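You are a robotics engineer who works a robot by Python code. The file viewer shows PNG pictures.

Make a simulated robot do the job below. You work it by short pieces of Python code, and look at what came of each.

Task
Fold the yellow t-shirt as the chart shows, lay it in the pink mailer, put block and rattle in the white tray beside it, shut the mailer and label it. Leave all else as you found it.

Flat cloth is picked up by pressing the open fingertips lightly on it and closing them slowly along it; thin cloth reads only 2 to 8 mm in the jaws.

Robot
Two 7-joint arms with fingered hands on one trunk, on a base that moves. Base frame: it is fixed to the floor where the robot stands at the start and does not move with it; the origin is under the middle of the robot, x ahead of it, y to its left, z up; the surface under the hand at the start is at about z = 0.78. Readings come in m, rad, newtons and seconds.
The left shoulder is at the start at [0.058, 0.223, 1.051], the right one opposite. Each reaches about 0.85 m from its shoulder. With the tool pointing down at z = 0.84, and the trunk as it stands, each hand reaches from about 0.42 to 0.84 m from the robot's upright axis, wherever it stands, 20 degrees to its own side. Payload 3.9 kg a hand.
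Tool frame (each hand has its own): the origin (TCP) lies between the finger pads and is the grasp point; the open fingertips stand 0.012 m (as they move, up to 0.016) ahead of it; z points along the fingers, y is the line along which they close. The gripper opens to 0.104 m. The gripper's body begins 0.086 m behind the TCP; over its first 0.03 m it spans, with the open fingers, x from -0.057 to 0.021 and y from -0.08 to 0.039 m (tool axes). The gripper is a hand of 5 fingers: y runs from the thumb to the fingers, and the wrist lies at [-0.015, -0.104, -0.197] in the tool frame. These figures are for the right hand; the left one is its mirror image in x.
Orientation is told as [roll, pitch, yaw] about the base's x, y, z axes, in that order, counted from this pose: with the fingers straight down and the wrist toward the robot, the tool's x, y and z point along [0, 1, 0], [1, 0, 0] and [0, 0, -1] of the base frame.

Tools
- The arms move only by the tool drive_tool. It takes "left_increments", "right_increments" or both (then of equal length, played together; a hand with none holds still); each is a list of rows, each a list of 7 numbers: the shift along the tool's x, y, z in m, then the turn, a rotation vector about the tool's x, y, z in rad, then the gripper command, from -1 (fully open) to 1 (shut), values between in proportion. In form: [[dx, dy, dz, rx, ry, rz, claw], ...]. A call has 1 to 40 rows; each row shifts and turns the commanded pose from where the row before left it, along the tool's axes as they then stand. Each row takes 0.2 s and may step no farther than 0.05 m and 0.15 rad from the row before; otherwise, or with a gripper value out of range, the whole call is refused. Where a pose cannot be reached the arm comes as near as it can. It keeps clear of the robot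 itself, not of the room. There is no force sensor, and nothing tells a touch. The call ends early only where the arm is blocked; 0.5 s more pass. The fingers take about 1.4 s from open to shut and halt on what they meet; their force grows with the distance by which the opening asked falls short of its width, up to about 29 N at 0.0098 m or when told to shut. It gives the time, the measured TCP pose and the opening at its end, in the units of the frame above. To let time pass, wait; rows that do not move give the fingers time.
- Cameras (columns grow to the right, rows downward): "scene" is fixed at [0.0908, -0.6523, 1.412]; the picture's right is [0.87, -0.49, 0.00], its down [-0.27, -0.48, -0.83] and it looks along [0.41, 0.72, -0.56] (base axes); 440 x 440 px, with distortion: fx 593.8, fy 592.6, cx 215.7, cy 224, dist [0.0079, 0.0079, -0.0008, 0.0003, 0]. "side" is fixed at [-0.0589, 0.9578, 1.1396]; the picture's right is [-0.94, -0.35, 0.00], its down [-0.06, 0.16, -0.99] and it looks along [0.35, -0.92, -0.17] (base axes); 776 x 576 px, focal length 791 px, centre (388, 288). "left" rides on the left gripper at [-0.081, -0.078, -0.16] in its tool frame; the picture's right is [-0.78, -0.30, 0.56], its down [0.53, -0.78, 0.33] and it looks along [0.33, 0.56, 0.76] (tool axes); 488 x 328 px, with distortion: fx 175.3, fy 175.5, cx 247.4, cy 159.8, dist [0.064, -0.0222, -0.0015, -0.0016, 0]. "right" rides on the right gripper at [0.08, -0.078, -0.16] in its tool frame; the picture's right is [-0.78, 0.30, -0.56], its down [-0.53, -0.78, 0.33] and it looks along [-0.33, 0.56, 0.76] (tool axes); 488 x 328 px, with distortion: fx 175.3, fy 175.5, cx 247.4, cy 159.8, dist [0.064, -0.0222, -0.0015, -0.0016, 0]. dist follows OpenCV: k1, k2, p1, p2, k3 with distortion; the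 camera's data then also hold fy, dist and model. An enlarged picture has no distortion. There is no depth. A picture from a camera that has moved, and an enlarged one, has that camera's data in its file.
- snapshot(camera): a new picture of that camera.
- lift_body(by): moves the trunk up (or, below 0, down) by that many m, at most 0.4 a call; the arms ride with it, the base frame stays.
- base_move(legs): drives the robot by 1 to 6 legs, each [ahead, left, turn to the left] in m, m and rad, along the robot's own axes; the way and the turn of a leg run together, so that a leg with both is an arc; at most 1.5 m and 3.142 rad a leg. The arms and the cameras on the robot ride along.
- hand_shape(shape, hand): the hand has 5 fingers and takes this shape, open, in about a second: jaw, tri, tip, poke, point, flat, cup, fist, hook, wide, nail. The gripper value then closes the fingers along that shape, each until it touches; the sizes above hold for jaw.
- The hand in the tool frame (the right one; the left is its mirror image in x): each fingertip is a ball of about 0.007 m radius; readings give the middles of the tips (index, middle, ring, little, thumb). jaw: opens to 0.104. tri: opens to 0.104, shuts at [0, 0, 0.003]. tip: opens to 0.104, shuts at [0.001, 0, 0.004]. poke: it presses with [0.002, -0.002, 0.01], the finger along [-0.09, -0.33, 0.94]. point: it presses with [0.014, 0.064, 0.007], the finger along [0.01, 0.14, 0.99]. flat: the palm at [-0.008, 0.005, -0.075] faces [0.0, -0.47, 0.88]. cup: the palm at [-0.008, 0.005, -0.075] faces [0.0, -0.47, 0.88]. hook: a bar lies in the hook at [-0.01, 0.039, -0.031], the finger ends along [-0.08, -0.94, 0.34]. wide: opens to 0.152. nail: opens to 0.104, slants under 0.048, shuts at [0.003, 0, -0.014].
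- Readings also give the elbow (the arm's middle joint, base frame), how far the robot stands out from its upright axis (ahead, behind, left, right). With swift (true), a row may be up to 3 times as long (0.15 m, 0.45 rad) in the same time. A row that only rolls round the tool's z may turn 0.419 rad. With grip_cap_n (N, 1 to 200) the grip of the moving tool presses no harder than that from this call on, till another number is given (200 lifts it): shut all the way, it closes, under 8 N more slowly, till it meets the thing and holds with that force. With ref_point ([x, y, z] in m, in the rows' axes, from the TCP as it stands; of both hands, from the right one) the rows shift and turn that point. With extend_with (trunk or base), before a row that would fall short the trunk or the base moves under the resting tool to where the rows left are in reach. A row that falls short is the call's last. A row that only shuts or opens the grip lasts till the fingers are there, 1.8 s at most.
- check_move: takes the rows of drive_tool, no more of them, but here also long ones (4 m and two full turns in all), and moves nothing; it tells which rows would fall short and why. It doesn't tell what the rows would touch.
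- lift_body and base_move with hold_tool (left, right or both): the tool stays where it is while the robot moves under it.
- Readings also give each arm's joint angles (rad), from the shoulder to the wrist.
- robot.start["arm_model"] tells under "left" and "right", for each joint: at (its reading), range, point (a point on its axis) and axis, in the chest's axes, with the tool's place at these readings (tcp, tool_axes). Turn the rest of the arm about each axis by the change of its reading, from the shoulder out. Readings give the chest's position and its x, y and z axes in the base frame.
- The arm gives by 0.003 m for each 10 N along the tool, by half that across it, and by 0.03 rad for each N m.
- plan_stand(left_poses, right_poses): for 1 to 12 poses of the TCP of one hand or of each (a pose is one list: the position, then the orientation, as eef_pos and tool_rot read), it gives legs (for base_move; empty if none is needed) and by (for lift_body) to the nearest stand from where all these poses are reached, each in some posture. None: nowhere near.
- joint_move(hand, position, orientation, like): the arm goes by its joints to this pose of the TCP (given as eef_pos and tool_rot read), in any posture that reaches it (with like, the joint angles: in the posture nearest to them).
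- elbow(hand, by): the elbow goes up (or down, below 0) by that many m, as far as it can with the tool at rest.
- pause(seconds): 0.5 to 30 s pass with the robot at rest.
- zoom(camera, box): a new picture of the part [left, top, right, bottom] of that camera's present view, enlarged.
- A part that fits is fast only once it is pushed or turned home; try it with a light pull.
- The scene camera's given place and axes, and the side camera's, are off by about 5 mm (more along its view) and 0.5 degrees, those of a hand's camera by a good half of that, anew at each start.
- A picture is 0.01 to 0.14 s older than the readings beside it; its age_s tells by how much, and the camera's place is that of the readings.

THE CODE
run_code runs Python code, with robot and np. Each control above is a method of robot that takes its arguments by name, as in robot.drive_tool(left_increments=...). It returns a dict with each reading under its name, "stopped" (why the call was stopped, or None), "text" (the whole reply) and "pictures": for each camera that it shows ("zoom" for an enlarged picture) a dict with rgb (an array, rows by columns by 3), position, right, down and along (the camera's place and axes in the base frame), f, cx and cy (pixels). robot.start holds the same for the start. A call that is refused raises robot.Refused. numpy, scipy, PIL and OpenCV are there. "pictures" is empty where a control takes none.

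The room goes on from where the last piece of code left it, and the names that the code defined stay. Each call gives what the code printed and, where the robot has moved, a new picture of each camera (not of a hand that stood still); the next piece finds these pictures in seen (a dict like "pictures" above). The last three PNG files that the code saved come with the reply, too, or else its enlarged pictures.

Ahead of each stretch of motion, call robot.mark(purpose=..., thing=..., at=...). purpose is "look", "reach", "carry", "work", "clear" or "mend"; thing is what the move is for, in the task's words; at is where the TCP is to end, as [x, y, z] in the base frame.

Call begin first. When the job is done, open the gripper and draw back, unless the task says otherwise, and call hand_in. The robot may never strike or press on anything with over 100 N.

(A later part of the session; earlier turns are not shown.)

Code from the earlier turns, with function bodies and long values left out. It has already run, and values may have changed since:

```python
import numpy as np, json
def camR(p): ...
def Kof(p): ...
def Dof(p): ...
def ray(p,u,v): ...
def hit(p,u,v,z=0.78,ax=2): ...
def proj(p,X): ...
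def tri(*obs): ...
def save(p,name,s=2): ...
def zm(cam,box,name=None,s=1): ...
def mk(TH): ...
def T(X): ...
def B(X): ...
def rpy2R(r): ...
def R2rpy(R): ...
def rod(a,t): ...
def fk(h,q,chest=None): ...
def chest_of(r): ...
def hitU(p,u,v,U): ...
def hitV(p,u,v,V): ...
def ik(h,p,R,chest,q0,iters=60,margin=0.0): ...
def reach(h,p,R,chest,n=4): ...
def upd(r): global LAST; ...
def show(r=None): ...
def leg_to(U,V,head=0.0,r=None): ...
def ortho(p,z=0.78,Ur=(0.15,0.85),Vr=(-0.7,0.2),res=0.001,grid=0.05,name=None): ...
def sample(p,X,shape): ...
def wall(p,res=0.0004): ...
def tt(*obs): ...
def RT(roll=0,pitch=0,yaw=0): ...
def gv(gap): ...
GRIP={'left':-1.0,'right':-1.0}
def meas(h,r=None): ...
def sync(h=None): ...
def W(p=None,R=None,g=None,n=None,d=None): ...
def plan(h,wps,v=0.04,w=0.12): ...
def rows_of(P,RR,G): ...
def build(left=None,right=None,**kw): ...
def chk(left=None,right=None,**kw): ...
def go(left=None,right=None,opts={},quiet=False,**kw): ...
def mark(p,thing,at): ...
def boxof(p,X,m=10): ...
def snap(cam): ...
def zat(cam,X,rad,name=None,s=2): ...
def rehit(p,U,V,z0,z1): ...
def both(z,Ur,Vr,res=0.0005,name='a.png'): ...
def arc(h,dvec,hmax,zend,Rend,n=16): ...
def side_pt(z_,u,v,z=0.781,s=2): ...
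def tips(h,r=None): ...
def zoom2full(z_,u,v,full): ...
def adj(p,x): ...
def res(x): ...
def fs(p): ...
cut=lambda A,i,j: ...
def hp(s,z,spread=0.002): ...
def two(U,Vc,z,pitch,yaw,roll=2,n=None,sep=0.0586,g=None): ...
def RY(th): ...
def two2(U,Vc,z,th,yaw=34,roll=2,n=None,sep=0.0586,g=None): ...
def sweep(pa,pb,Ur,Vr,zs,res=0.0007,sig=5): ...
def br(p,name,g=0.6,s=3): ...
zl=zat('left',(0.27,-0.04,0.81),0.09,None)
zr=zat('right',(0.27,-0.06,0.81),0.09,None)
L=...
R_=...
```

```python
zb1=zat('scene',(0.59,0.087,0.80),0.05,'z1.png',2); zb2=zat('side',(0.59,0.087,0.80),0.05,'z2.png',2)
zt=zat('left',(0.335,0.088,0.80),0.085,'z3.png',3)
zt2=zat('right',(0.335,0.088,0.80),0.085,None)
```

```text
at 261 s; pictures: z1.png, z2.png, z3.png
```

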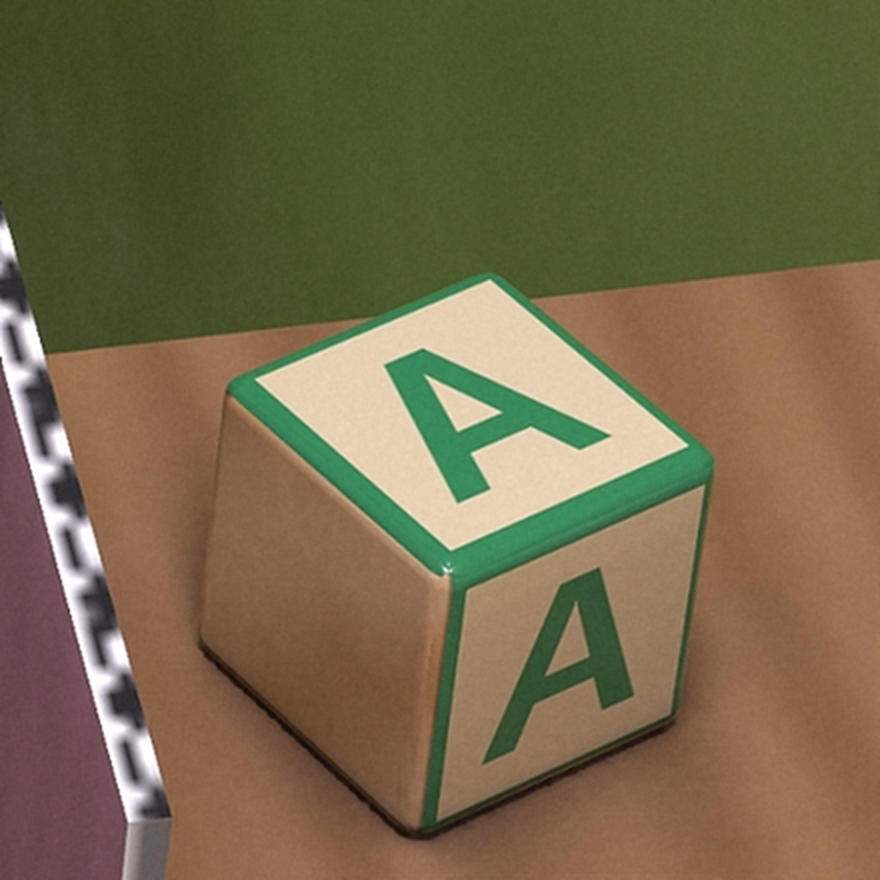

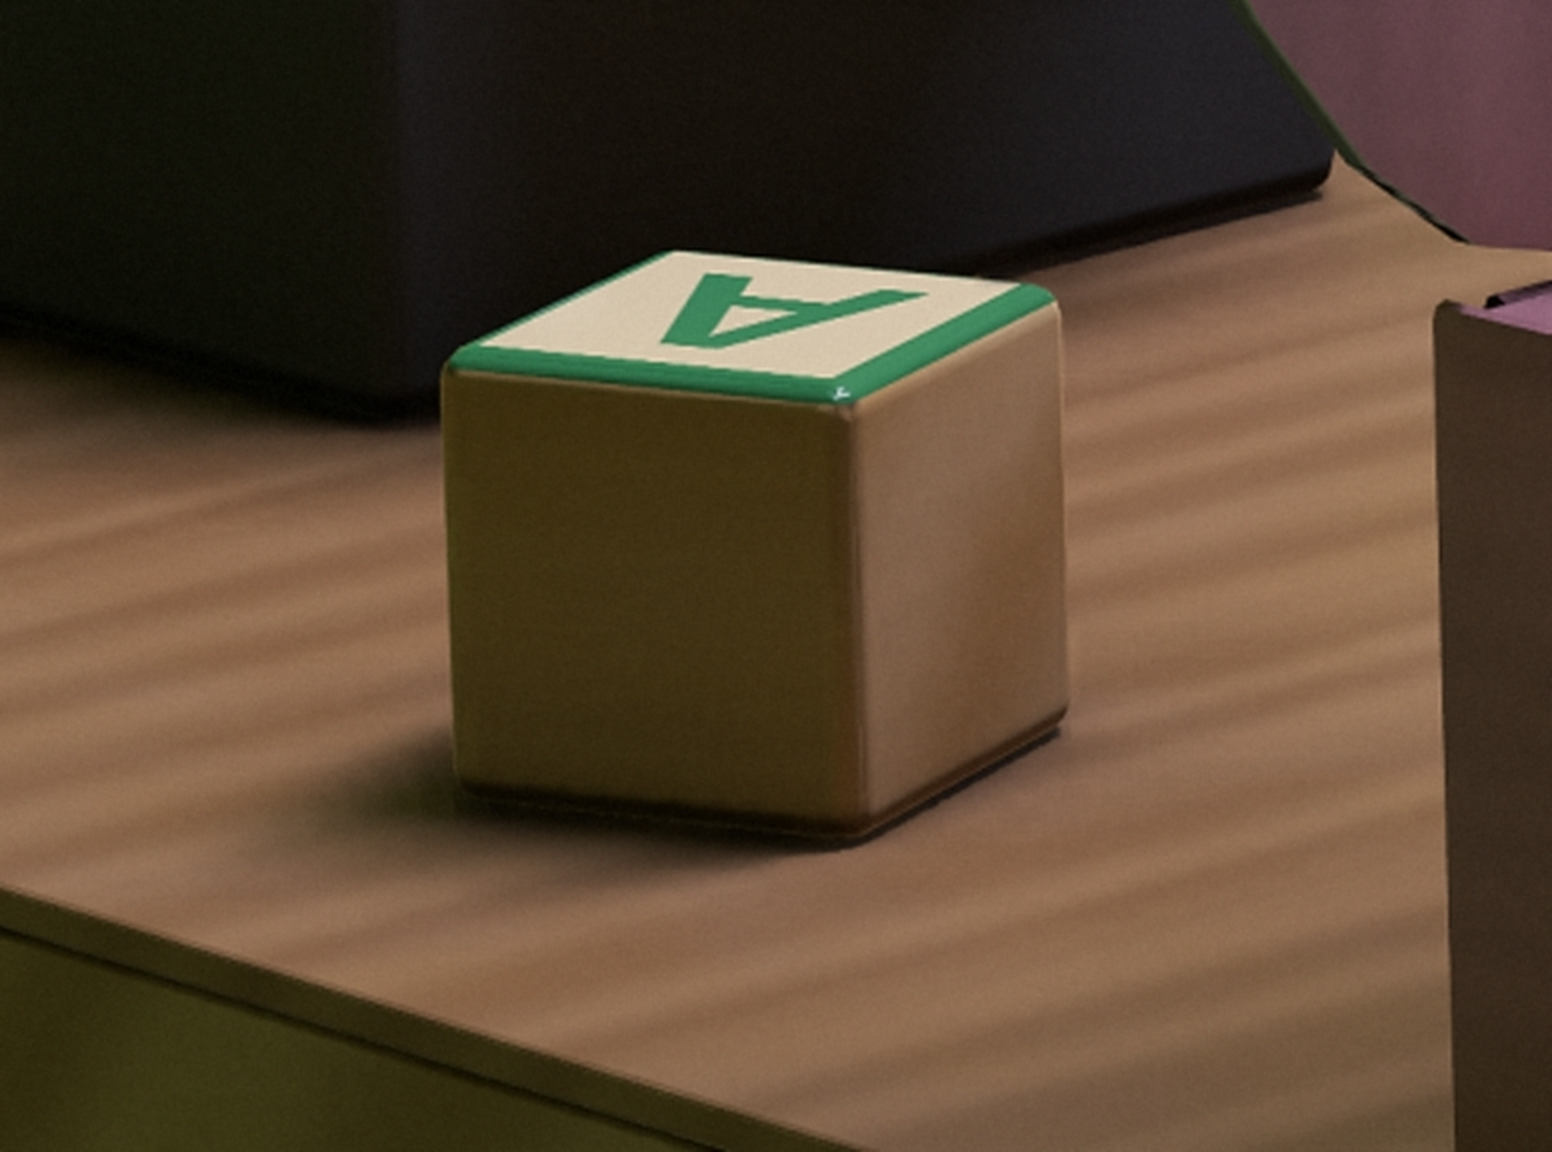

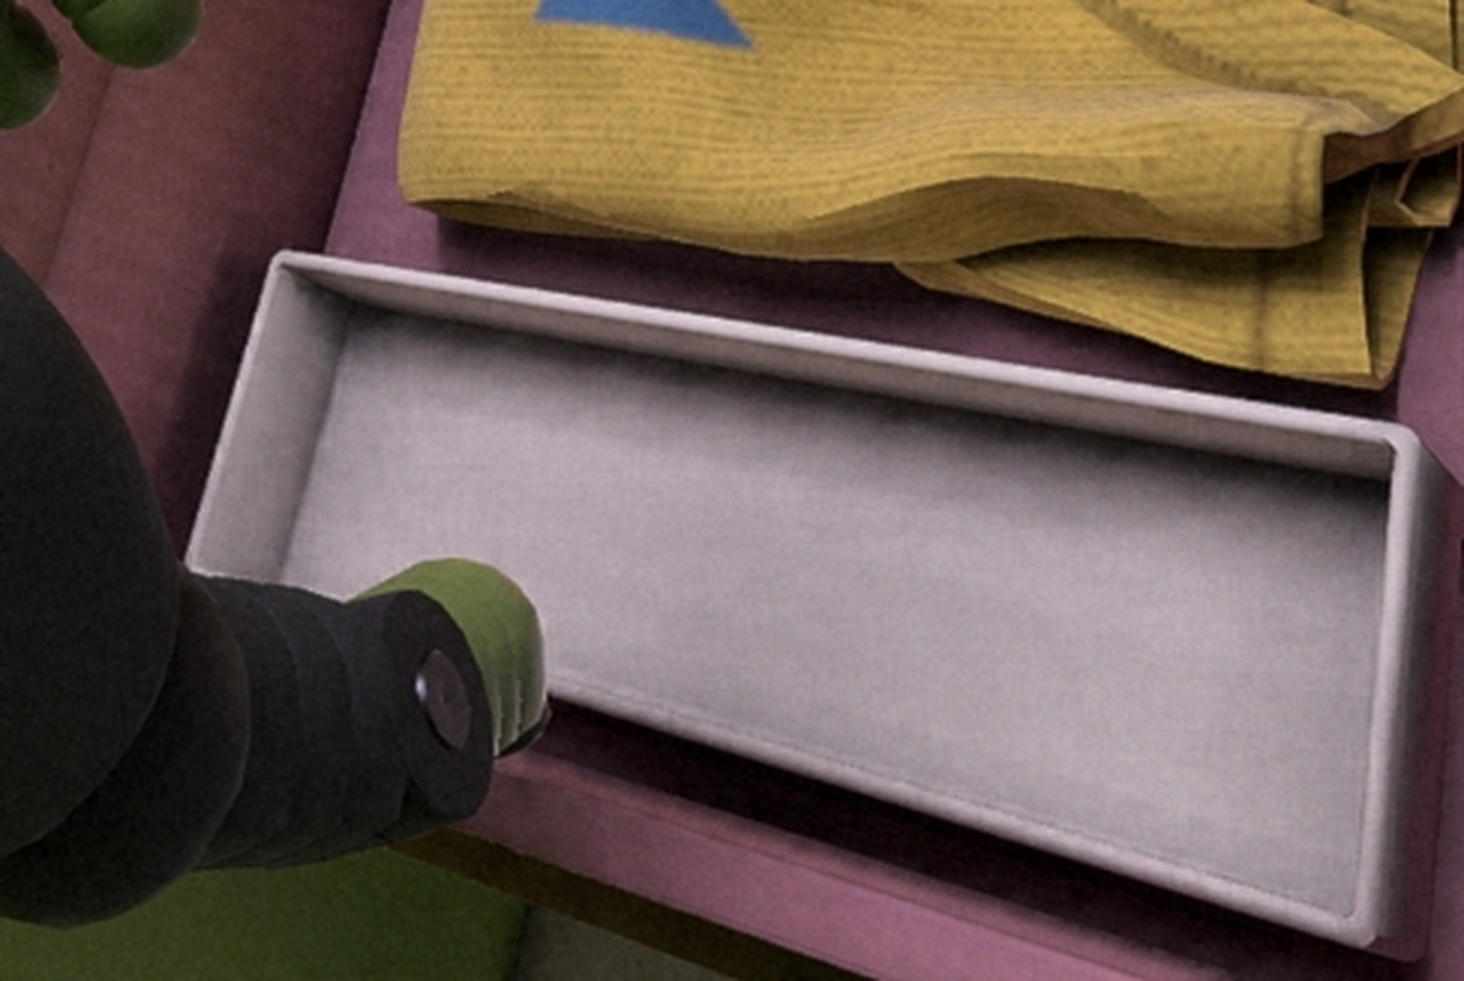

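```python
sc=[(258,379),(492,280),(688,445),(452,548)]; sd=[(840,378),(482,345),(675,253),(1020,285)]
zb2f=fs(zb2)
C=np.array([tt((zb1,a[0]/2,a[1]/2),(zb2f,b[0]/2,b[1]/2))[0] for a,b in zip(sc,sd)]);print(C,C.mean(0))
for z in (0.812,0.818):
  for p,pts in ((zb1,sc),(zb2f,sd)):
    Q=np.array([T(hit(p,a[0]/2,a[1]/2,z)) for a in pts]);d=np.roll(Q,-1,0)-Q
    print(z,Q.mean(0).round(4),np.linalg.norm(d,axis=1).round(4),np.degrees(np.arctan2(d[:,1],d[:,0])).round(1))
print(T(hit(zb1,415/2,835/2,0.78)),T(hit(zb1,200/2,648/2,0.78)),T(hit(zb1,675/2,722/2,0.78)))
save(zt2,'z1.png',3)
zm_=zat('left',(0.33,0.13,0.85),0.10,'z2.png',3)
```

```text
[[0.571  0.0905 0.8162]
 [0.6023 0.1032 0.8161]
 [0.6145 0.0723 0.8162]
 [0.5834 0.06   0.8163]] [0.5928 0.0815 0.8162]
0.812 [0.5892 0.0788 0.812 ] [0.0333 0.033  0.0331 0.0329] [  21.2  -68.4 -159.   112. ]
0.812 [0.6223 0.0627 0.812 ] [0.0351 0.0342 0.0347 0.0339] [  21.3  -68.5 -159.3  112.2]
0.818 [0.5864 0.0722 0.818 ] [0.033  0.0327 0.0327 0.0326] [  21.2  -68.4 -159.   112. ]
0.818 [0.604  0.0776 0.818 ] [0.0345 0.0336 0.0341 0.0333] [  21.3  -68.5 -159.3  112.2]
[0.5757 0.0474 0.78  ] [0.5613 0.0804 0.78  ] [0.6098 0.0598 0.78  ]
at 261 s; pictures: z1.png, z2.png
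```

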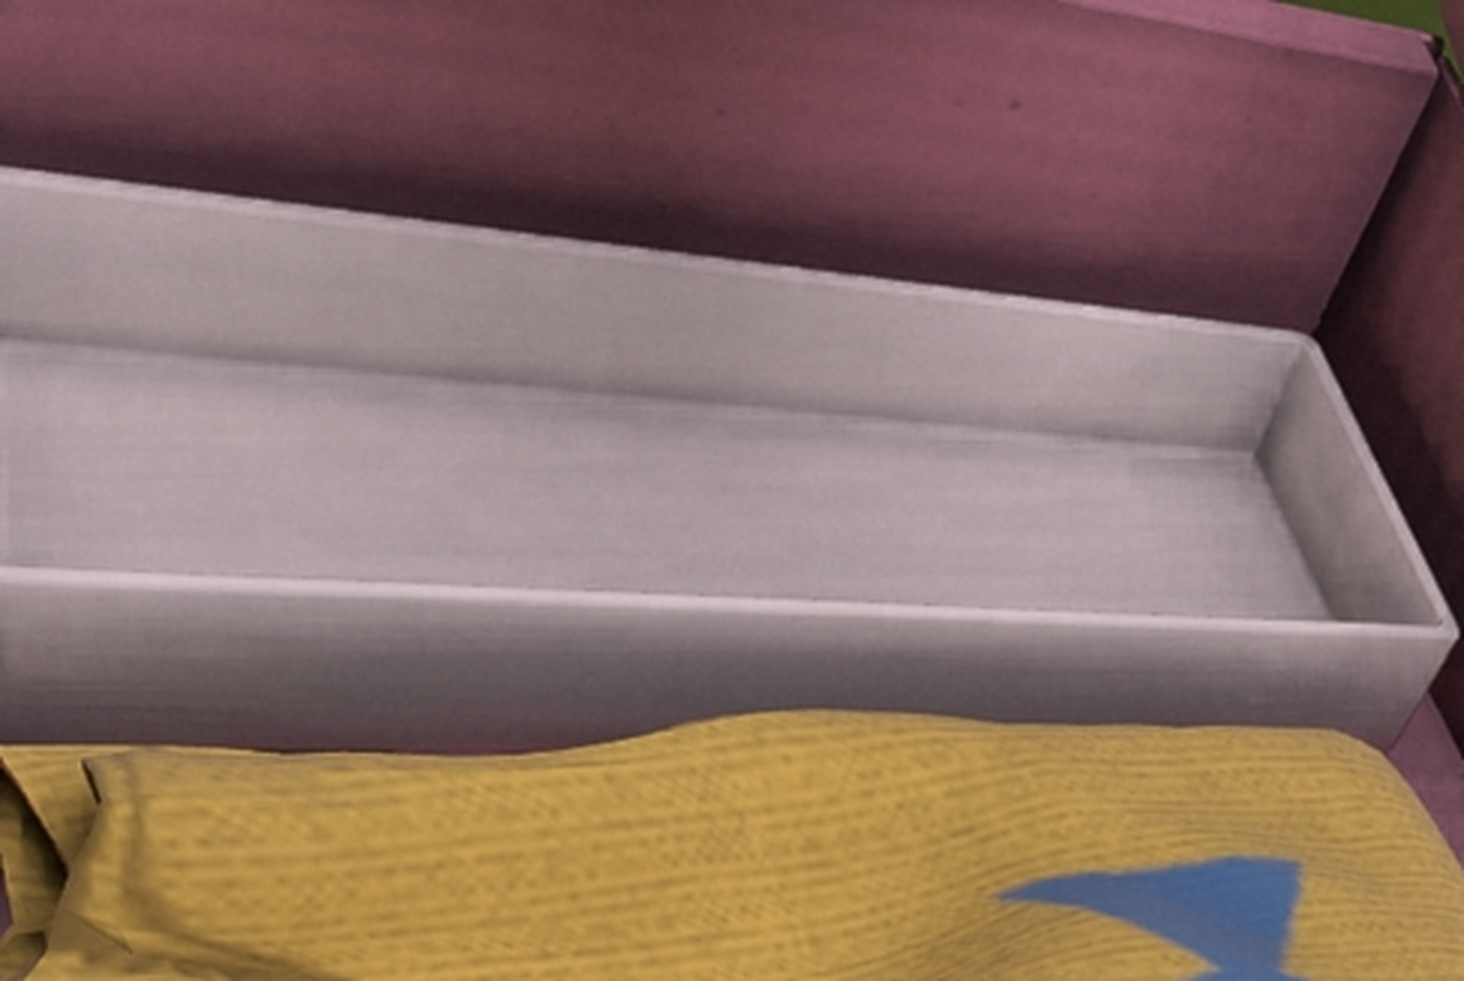

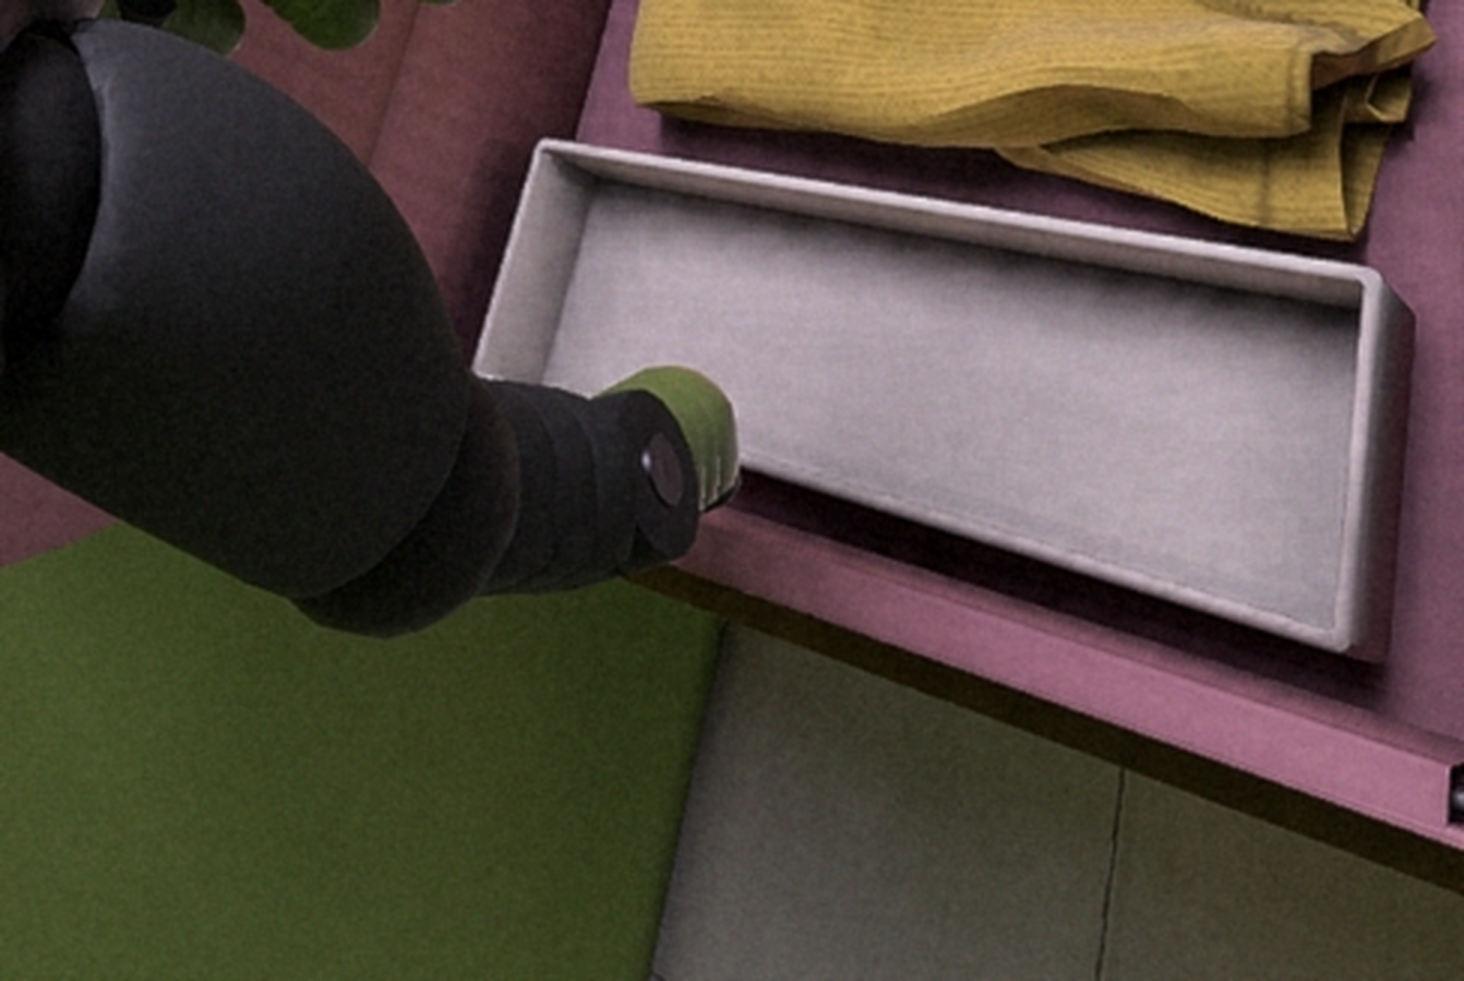

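```python
X,e=tt((zt,283/3,259/3),(zt2,1447/3,629/3));print('rim far right',X,e)
zrim=X[2]
for a in [(283,259),(1408,433),(1366,936),(600,705)]: print(T(hit(zt,a[0]/3,a[1]/3,zrim)).round(4))
print('R cam',T(hit(zt2,1308/3,340/3,zrim)),T(hit(zt2,5/3,575/3,zrim)),T(hit(zt2,5/3,172/3,zrim)))
print('floor far right inner',[T(hit(zt,350/3,305/3,z)).round(4) for z in (0.786,0.79)],'far left inner',[T(hit(zt2,1253/3,457/3,z)).round(4) for z in (0.786,0.79)])
for z in (0.845,0.85,0.855):
    print(z,'left wall inner/outer',T(hit(zm_,1450/3,768/3,z)).round(4),T(hit(zm_,1450/3,828/3,z)).round(4),T(hit(zm_,720/3,528/3,z)).round(4),'| R cam',T(hit(zt2,1432/3,70/3,z)).round(4),T(hit(zt2,1060/3,2/3,z)).round(4))
```

```text
rim far right [0.4333 0.0629 0.8095] [0.0003, 0.0003]
[0.4329 0.0629 0.8095]
[0.2396 0.0633 0.8095]
[0.2396 0.1233 0.8095]
[0.3463 0.1233 0.8095]
R cam [0.4346 0.1222 0.8095] [0.2493 0.062  0.8095] [0.2641 0.1226 0.8095]
floor far right inner [array([0.4331, 0.0651, 0.786 ]), array([0.4298, 0.0659, 0.79  ])] far left inner [array([0.4319, 0.1186, 0.786 ]), array([0.4288, 0.1147, 0.79  ])]
0.845 left wall inner/outer [0.218  0.1343 0.845 ] [0.2176 0.1413 0.845 ] [0.3354 0.1352 0.845 ] | R cam [0.4542 0.1477 0.845 ] [0.391  0.1451 0.845 ]
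0.85 left wall inner/outer [0.2172 0.1341 0.85  ] [0.2168 0.141  0.85  ] [0.3323 0.135  0.85  ] | R cam [0.4491 0.1412 0.85  ] [0.387  0.1386 0.85  ]
0.855 left wall inner/outer [0.2163 0.1339 0.855 ] [0.216  0.1406 0.855 ] [0.3292 0.1348 0.855 ] | R cam [0.4439 0.1347 0.855 ] [0.3831 0.1322 0.855 ]
at 261 s; pictures: none, as the robot has not moved
```

```python
mark('reach','block',(0.593,0.085,0.806))
r=upd(robot.hand_shape(shape='tri',hand='left'));print(np.array(r['left_fingertips']),r['left_finger_gap'])
GRIP['left']=-1.0
```

```text
[[-0.0083  0.0585  0.0031]
 [ 0.009   0.0583  0.0035]
 [ 0.026  -0.0075 -0.0507]
 [ 0.0368 -0.0093 -0.0566]
 [ 0.0005 -0.059   0.0023]] 0.101
at 262 s; pictures: scene, left, side
```

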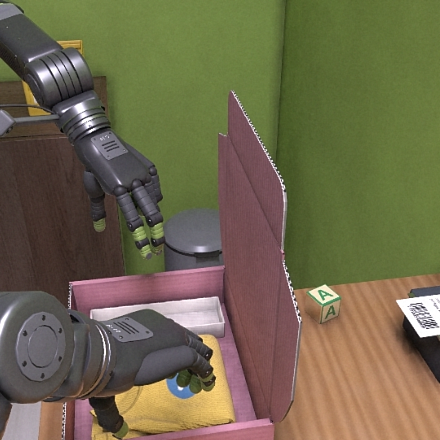

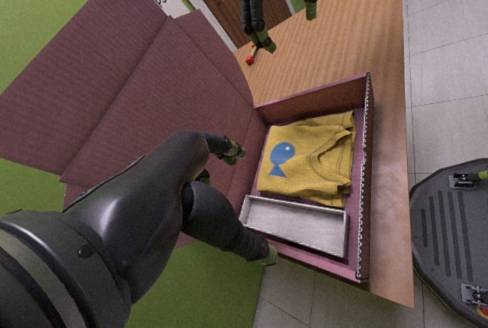

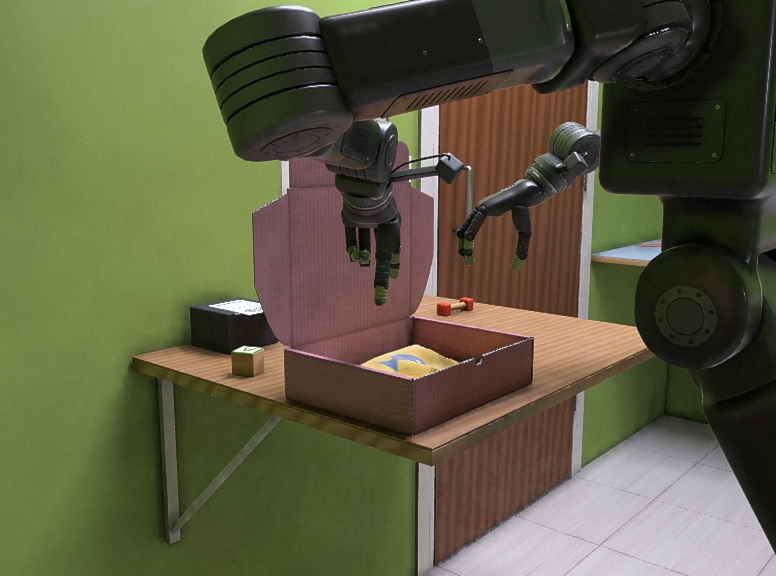

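```python
r=upd(robot.base_move(legs=[[0.02,0.15,0.0],[0.087,0.064,0.0]],hold_tool='right'));sync();show()
RB=RT(0,-10,-68.4)
L=[W((0.50,0.27,0.93),RT(0,-12,-68),gv(0.075),n=4),W((0.585,0.17,0.885),RB,gv(0.064),n=5)]
pl=chk(L+[W((0.593,0.087,0.86),n=4),W((0.593,0.086,0.806),n=3)])
```

```text
left T [0.4059 0.2994 0.9605] rot [ 0.005 -0.14  -1.299] gap 0.0966 elb [0.1917 0.6748 1.188 ] q [1.086, 1.119, -1.456, 2.217, 1.026, -0.67, 0.248]
right T [ 0.3103 -0.1931  0.9594] rot [ 0.    -0.143  0.349] gap 0.0592 elb [-0.004  -0.3756  1.325 ] q [0.756, 1.895, -1.422, 2.248, 2.176, -0.23, -0.997]
base T [0.0401 0.1638] 0.20484340652584654 chest [0.0095 0.1635 1.2603] trunk [-0.375, 0.017] t 267.7
left_increments 16 max 0.0311 0.061
every row is in reach
left fingertips at the last pose, as now bent (base frame): [[0.582, -0.177, 0.813], [0.6, -0.178, 0.812], [0.613, -0.102, 0.858], [0.624, -0.1, 0.865], [0.587, -0.061, 0.794]]
at 268 s; pictures: scene, left, side
```

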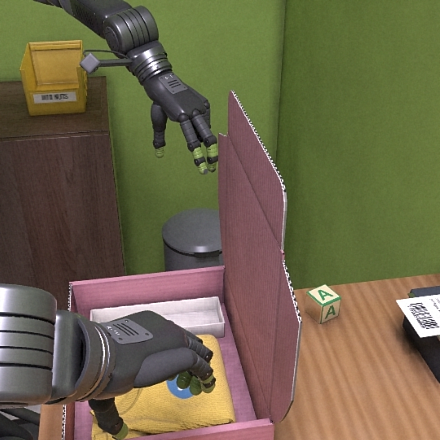

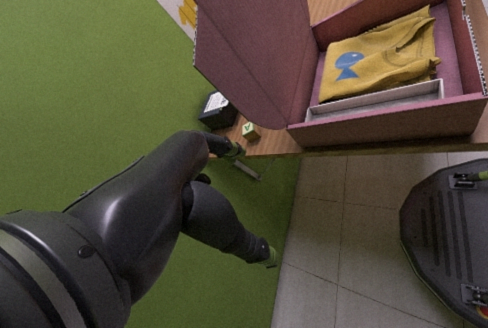

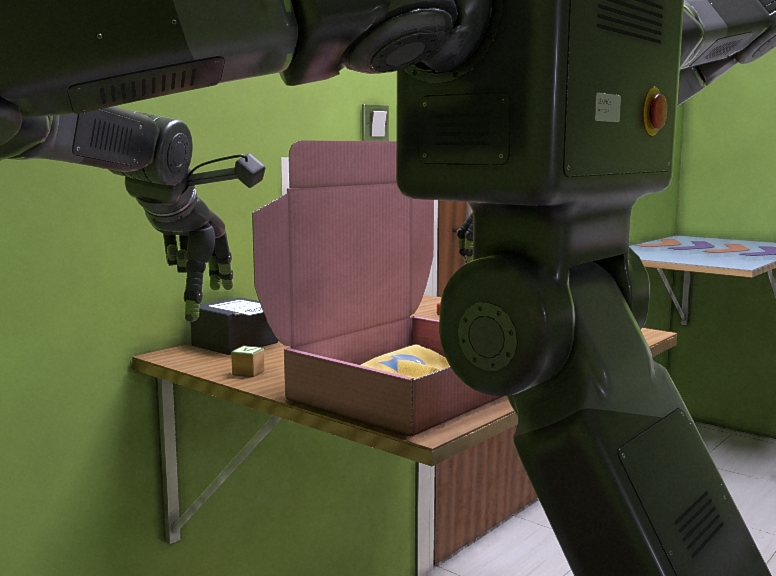

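```python
zw=zat('left',(0.47,0.15,0.96),0.10,'z1.png',3); zs=zat('side',(0.445,0.17,0.98),0.13,'z2.png',2)
zb=zat('left',(0.593,0.085,0.80),0.06,'z3.png',3)
```

```text
at 272 s; pictures: z1.png, z2.png, z3.png
```

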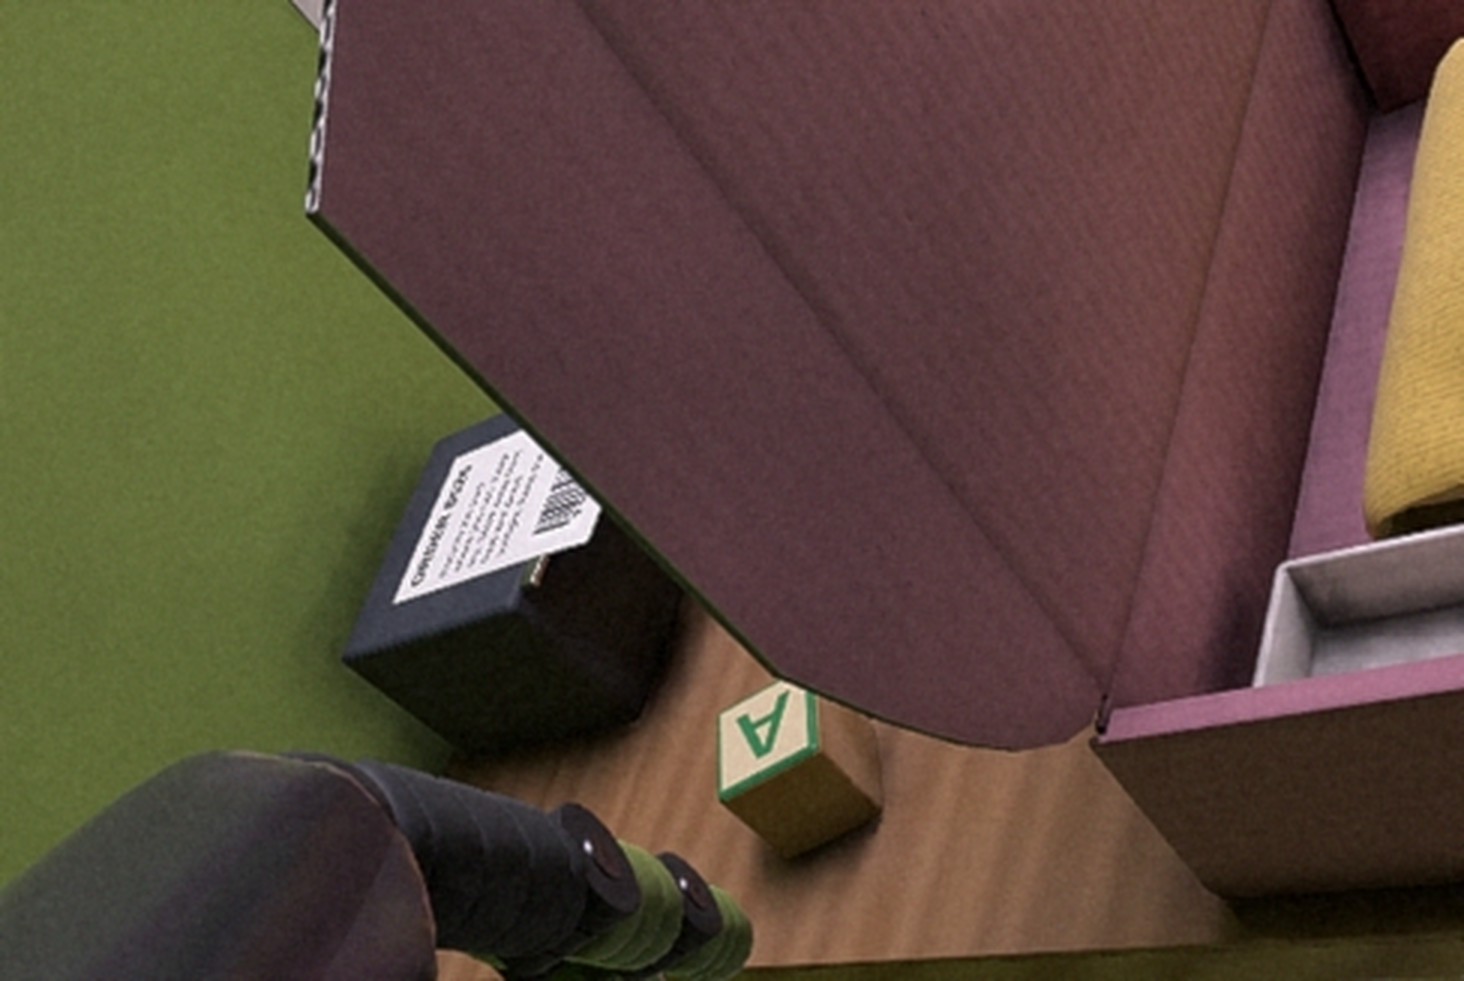

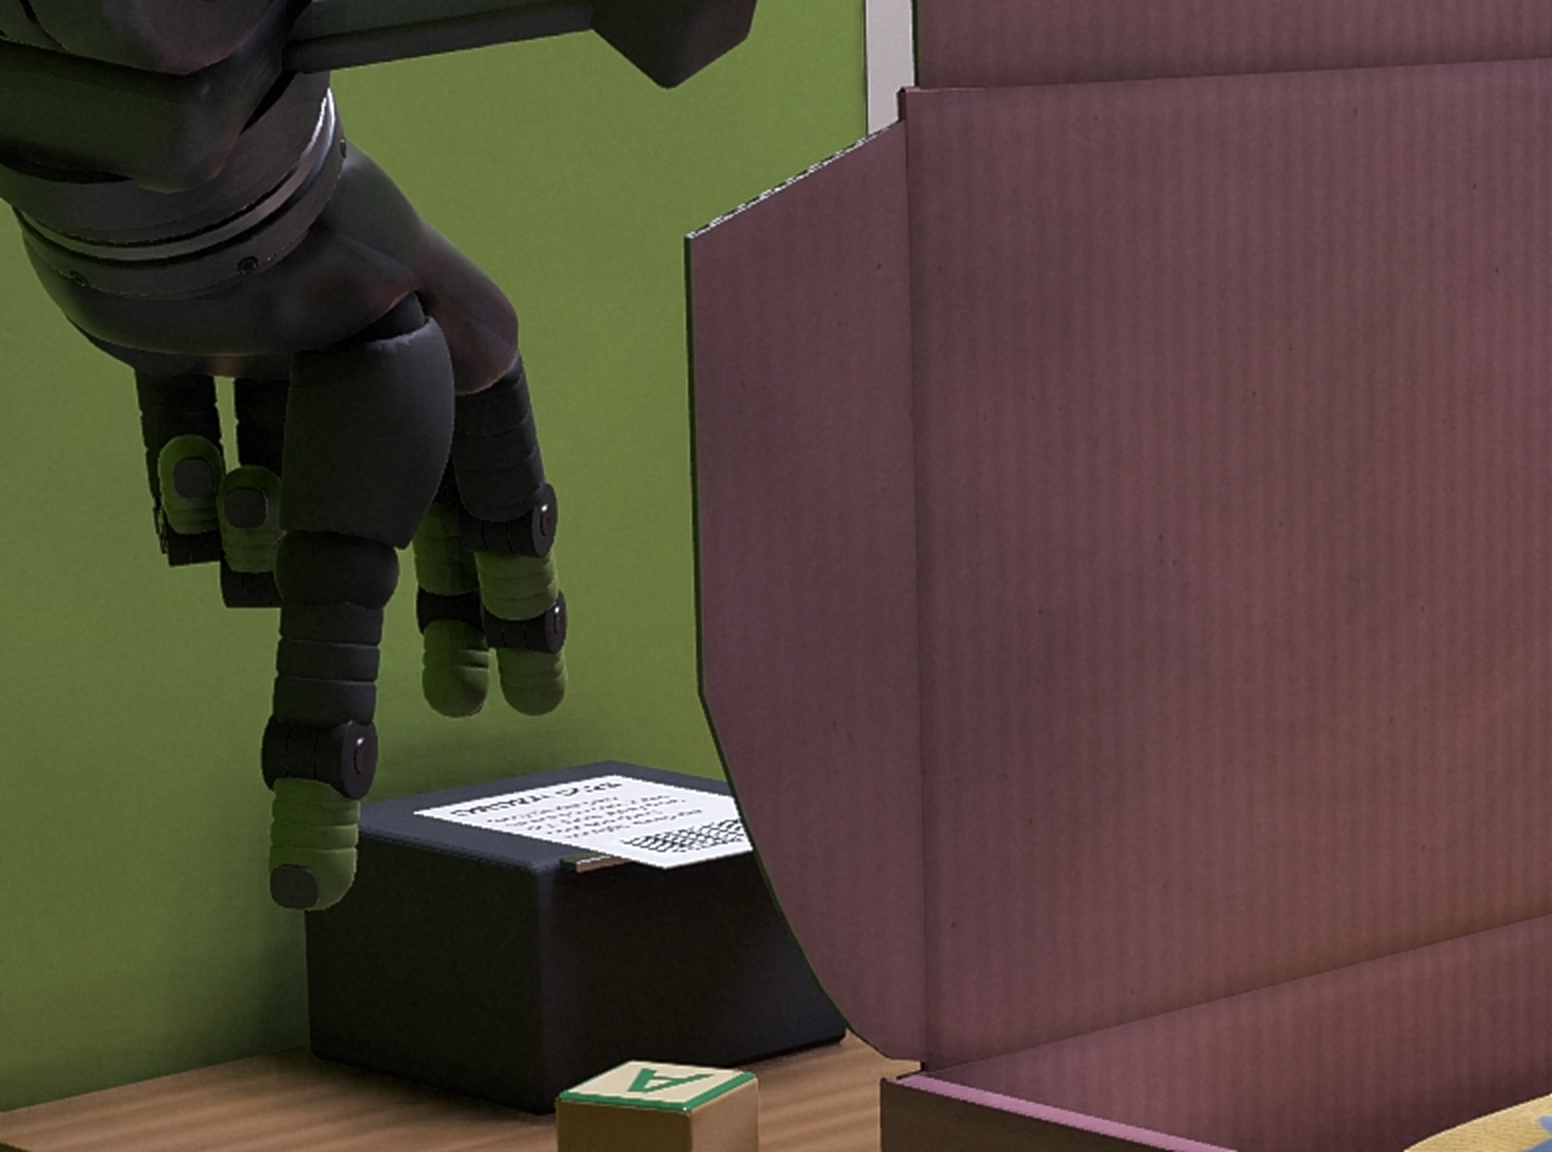

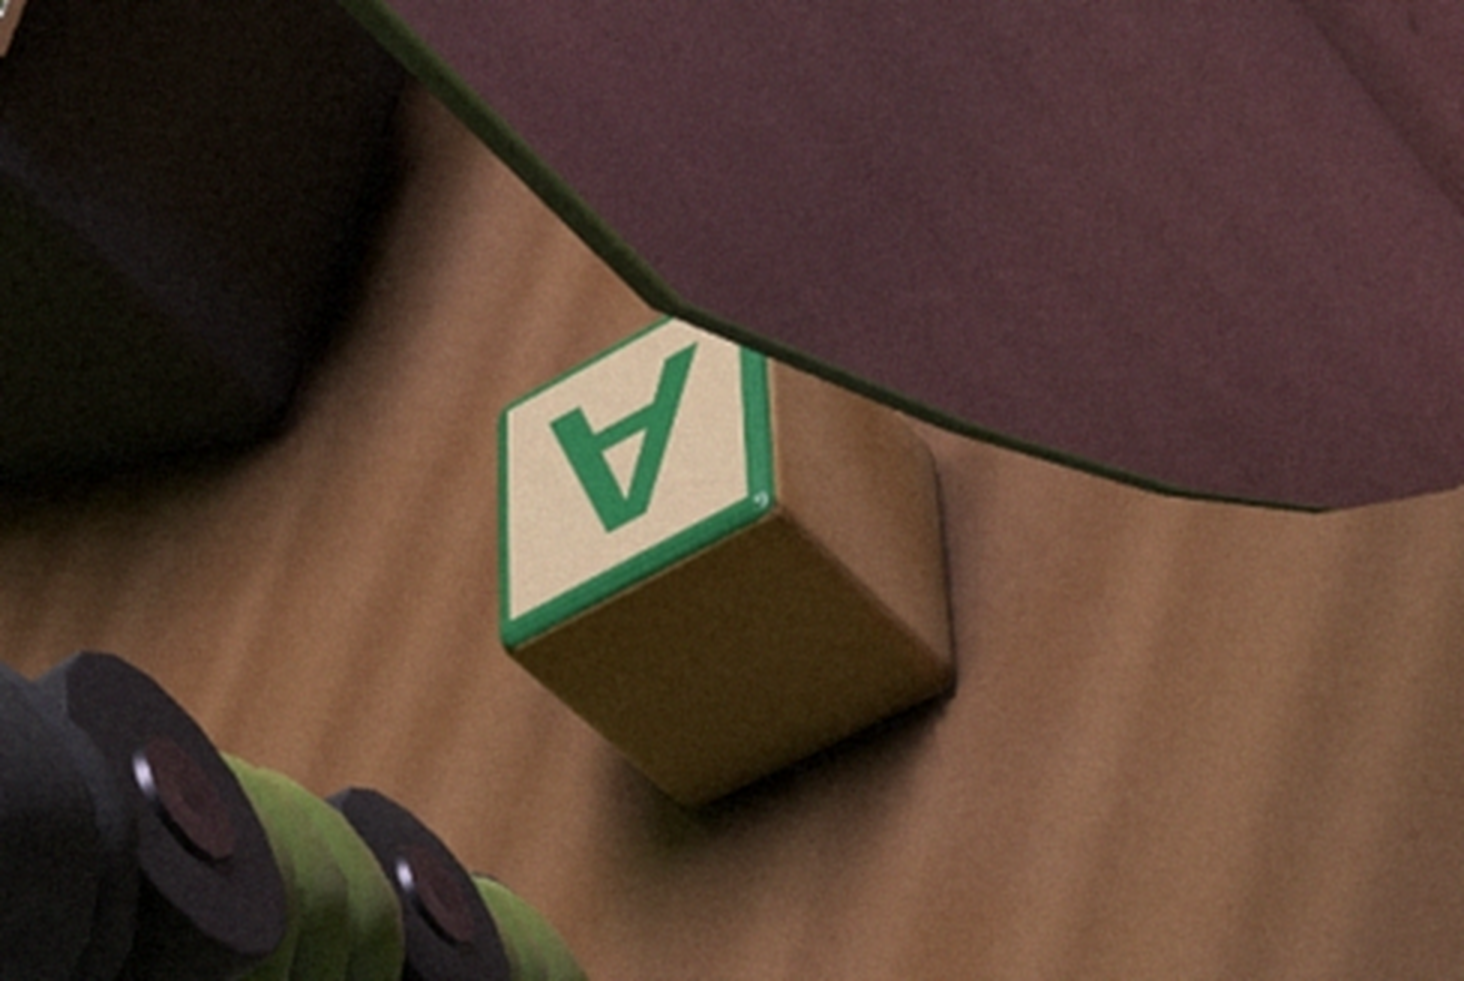

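```python
zsf=fs(zs)
for nm,a,b in [('wing top',(318,210),(693,238)),('wing low',(785,678),(705,693)),('hinge',(1100,740),(885,1078)),('label BL',(394,602),(415,813)),('label FL',(585,543),(665,868))]:
    print(nm,tt((zw,a[0]/3,a[1]/3),(zsf,b[0]/2,b[1]/2)),'U=.446:',hitU(zw,a[0]/3,a[1]/3,0.446).round(4))
Q=np.array([T(hit(zb,a[0]/3,a[1]/3,0.818)) for a in [(748,495),(512,620),(507,413)]]);print(Q,(Q[0]+Q[2])/2)
print([tt((zb,a[0]/3,a[1]/3),(zb1,b[0]/2,b[1]/2)) for a,b in zip([(748,495),(512,620),(507,413)],sc)])
print(T(hit(zb,697/3,805/3,0.78)),T(hit(zb,955/3,690/3,0.78)))
```

```text
wing top (array([0.4353, 0.2009, 1.0576]), [0.0018, 0.0018]) U=.446: [0.446  0.1942 1.0546]
wing low (array([0.4417, 0.196 , 0.9568]), [0.0017, 0.0017]) U=.446: [0.446  0.1946 0.9538]
hinge (array([0.4436, 0.1435, 0.8585]), [0.0012, 0.0012]) U=.446: [0.446  0.1424 0.8557]
label BL (array([0.773 , 0.0289, 0.862 ]), [0.002, 0.002]) U=.446: [0.446  0.2322 1.0242]
label FL (array([0.6666, 0.0252, 0.8589]), [0.003, 0.003]) U=.446: [0.446  0.2033 1.0005]
[[0.5743 0.0991 0.818 ]
 [0.6056 0.1116 0.818 ]
 [0.6183 0.0804 0.818 ]] [0.5963 0.0898 0.818 ]
[(array([0.5739, 0.0946, 0.8107]), [0.0056, 0.0056]), (array([0.6054, 0.1073, 0.8106]), [0.0059, 0.0059]), (array([0.6176, 0.0762, 0.811 ]), [0.006, 0.006])]
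[0.6053 0.1145 0.78  ] [0.5699 0.1022 0.78  ]
at 272 s; pictures: none, as the robot has not moved
```

```python
RB=RT(-2,-8,-70)
L=[W((0.51,0.295,0.935),RT(-1,-9,-66),gv(0.08),n=4),W((0.588,0.215,0.89),RB,gv(0.066),n=4),W((0.596,0.10,0.855),n=5)]
r=go(L)
zb=zat('left',(0.596,0.088,0.82),0.06,'z3.png',3)
```

```text
left at [0.5978 0.1003 0.8545] err [ 0.0018  0.0003 -0.0005] rot err [-0.0013 -0.0004  0.0003] gap 0.0684 elb [0.3435 0.4128 1.118 ]
at 278 s; pictures: scene, left, side, z3.png
```

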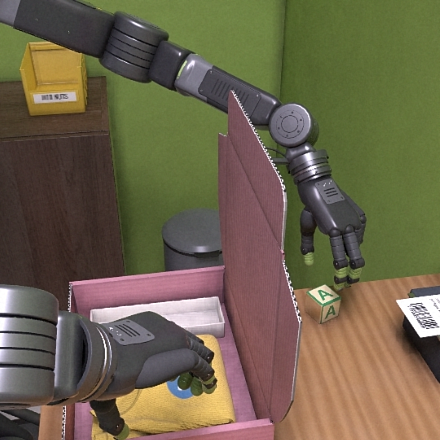

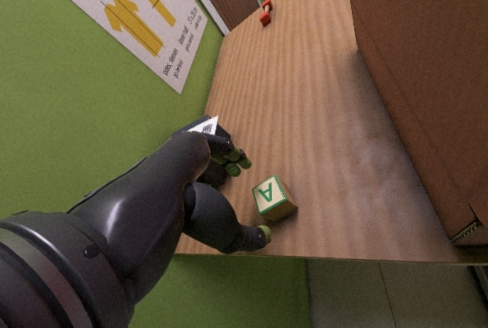

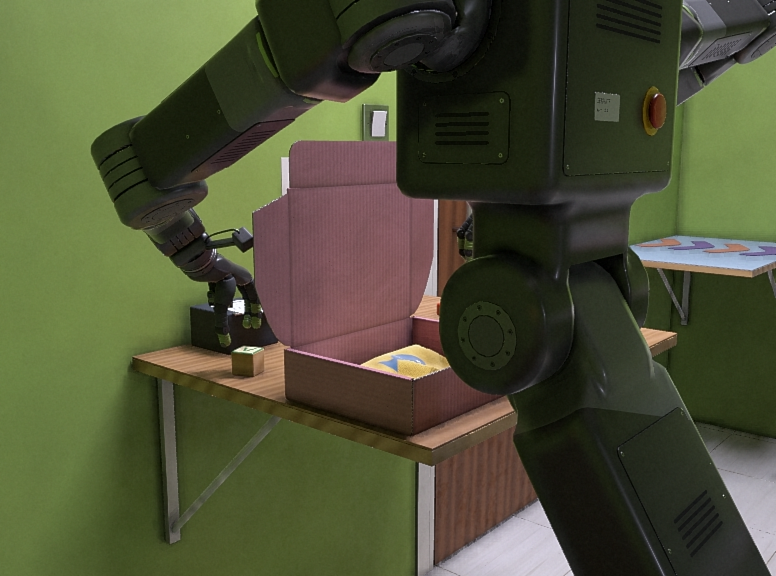

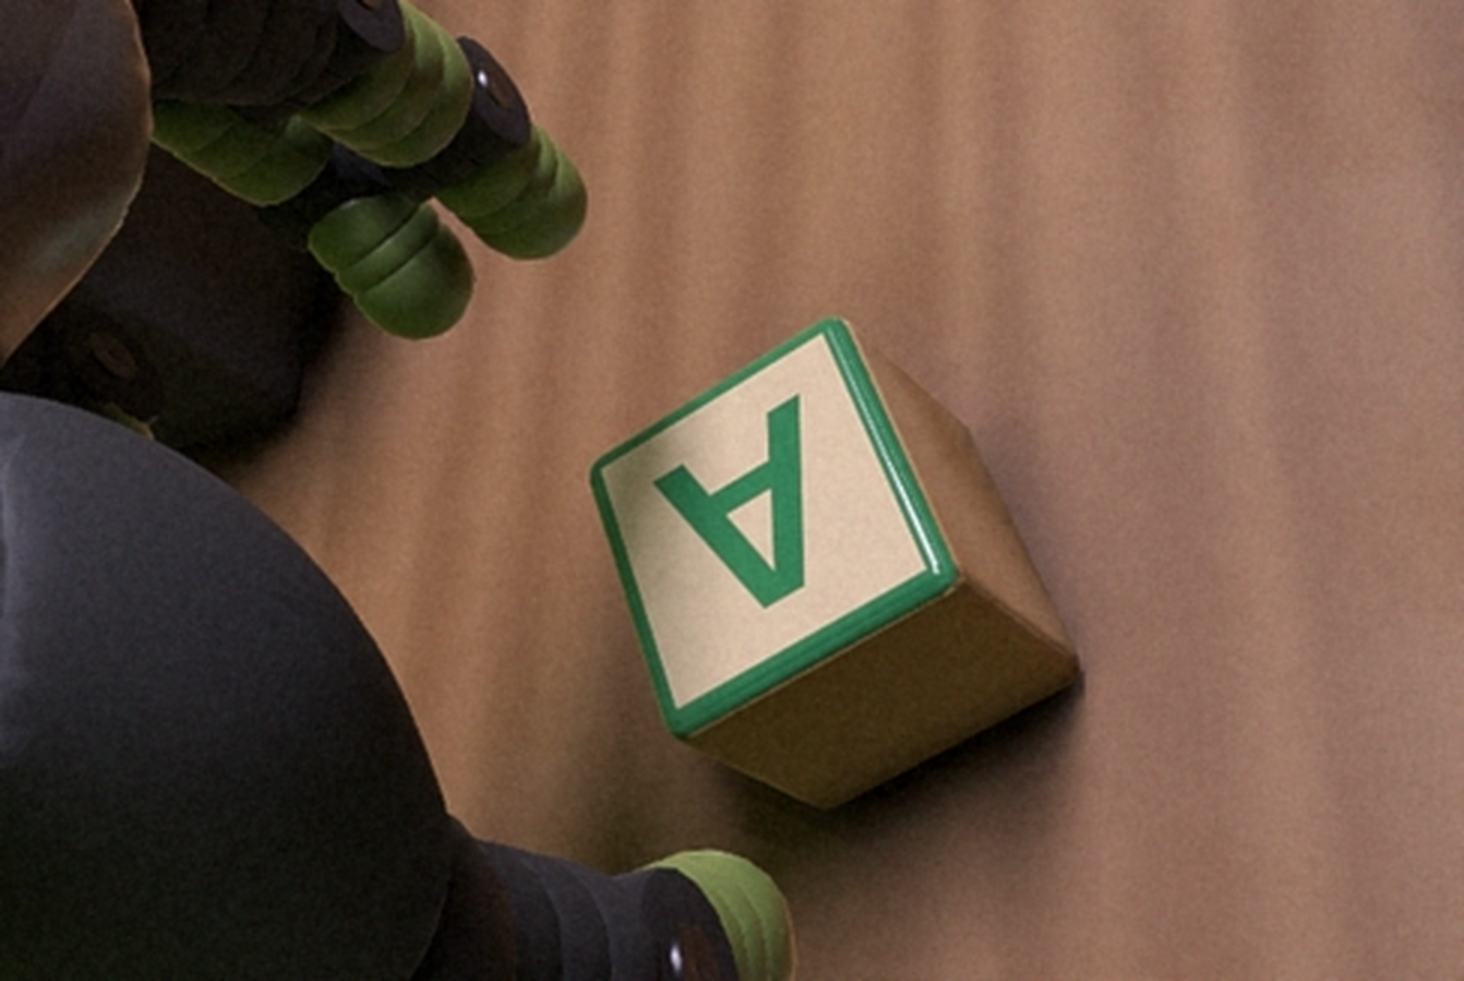

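```python
Q=np.array([T(hit(zb,a[0]/3,a[1]/3,0.818)) for a in [(926,570),(677,707),(602,470),(823,334)]]);c=Q.mean(0);print(c,np.linalg.norm(np.roll(Q,-1,0)-Q,axis=1))
assert np.linalg.norm(c[:2]-[0.596,0.088])<0.006
RB=RT(-2,-8,-69)
r=go([W((c[0]-0.001,c[1]+0.001,0.835),RB,n=2),W((c[0]-0.001,c[1],0.809),n=3),W(g=1.0,n=4),W(n=2)],opts=dict(grip_cap_n=10))
print(tips('left'))
L=[W((0.597,0.105,0.855),n=3),W((0.585,0.225,0.89),n=4),W((0.49,0.295,0.91),RT(-2,-8,-62),n=4),W((0.385,0.24,0.91),RT(0,-8,-42),n=4),W((0.368,0.12,0.895),RT(3,-8,-20),n=5),W((0.378,0.091,0.868),RT(4,-8,-15),n=3)]
pl=chk(L+[W((0.380,0.090,0.816),n=4)])
```

```text
[0.5956 0.0895 0.818 ] [0.0338 0.0336 0.0339 0.0338]
left at [0.596  0.09   0.8086] err [ 0.0014  0.0005 -0.0004] rot err [-0.0015  0.0027  0.0034] gap 0.0366 elb [0.3323 0.379  1.095 ]
[[0.5968 0.0632 0.8088]
 [0.6119 0.0705 0.8077]
 [0.6167 0.1144 0.869 ]
 [0.626  0.1207 0.8732]
 [0.5867 0.1138 0.8025]]
left_increments 27 max 0.0383 0.089
every row is in reach
left fingertips at the last pose, as now bent (base frame): [[0.406, -0.065, 0.815], [0.414, -0.051, 0.817], [0.388, -0.018, 0.879], [0.393, -0.008, 0.884], [0.369, -0.029, 0.809]]
at 282 s; pictures: scene, left, side
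```

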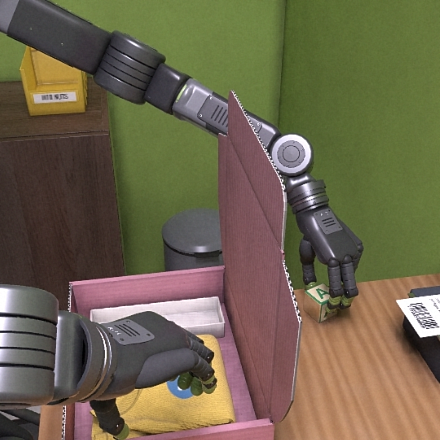

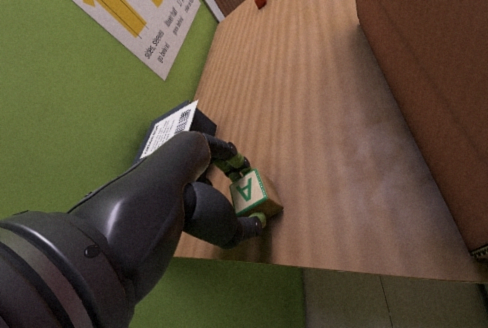

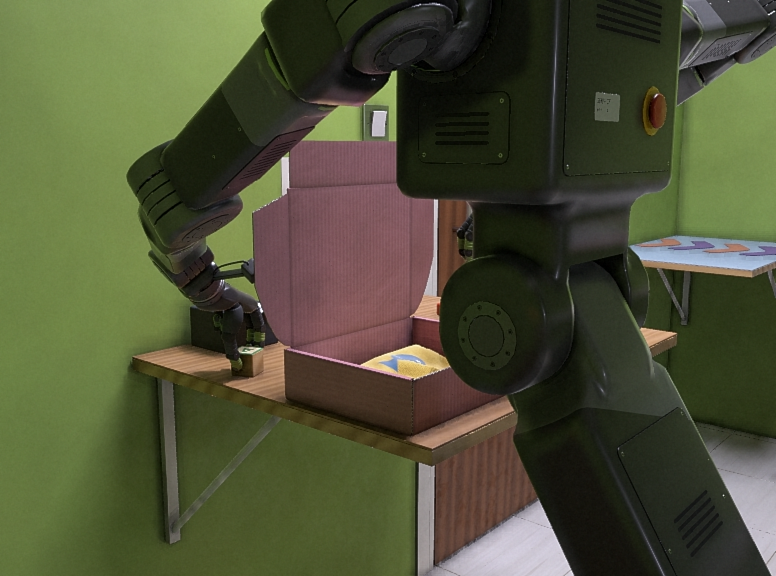

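```python
zlab_L=zat('left',(0.70,-0.02,0.86),0.07,None)
mark('carry','block, to the white tray',(0.380,0.090,0.816))
L=[W((0.597,0.105,0.855),n=3),W((0.585,0.225,0.89),n=4),W((0.485,0.30,0.915),RT(-2,-8,-62),n=4),W((0.37,0.25,0.915),RT(0,-8,-42),n=4),W((0.366,0.12,0.90),RT(3,-8,-20),n=5),W((0.378,0.091,0.868),RT(4,-8,-15),n=3),W((0.379,0.0905,0.845),n=2)]
r=go(L)
z1=zat('left',(0.37,0.09,0.82),0.08,'z1.png',3)
z2=zat('scene',(0.37,0.09,0.84),0.09,'z2.png',2)
```

```text
left at [0.3803 0.091  0.8446] err [ 0.0013  0.0005 -0.0004] rot err [-0.0008  0.004   0.0001] gap 0.0363 elb [0.2438 0.43   1.    ]
at 288 s; pictures: scene, left, side, z1.png, z2.png
```

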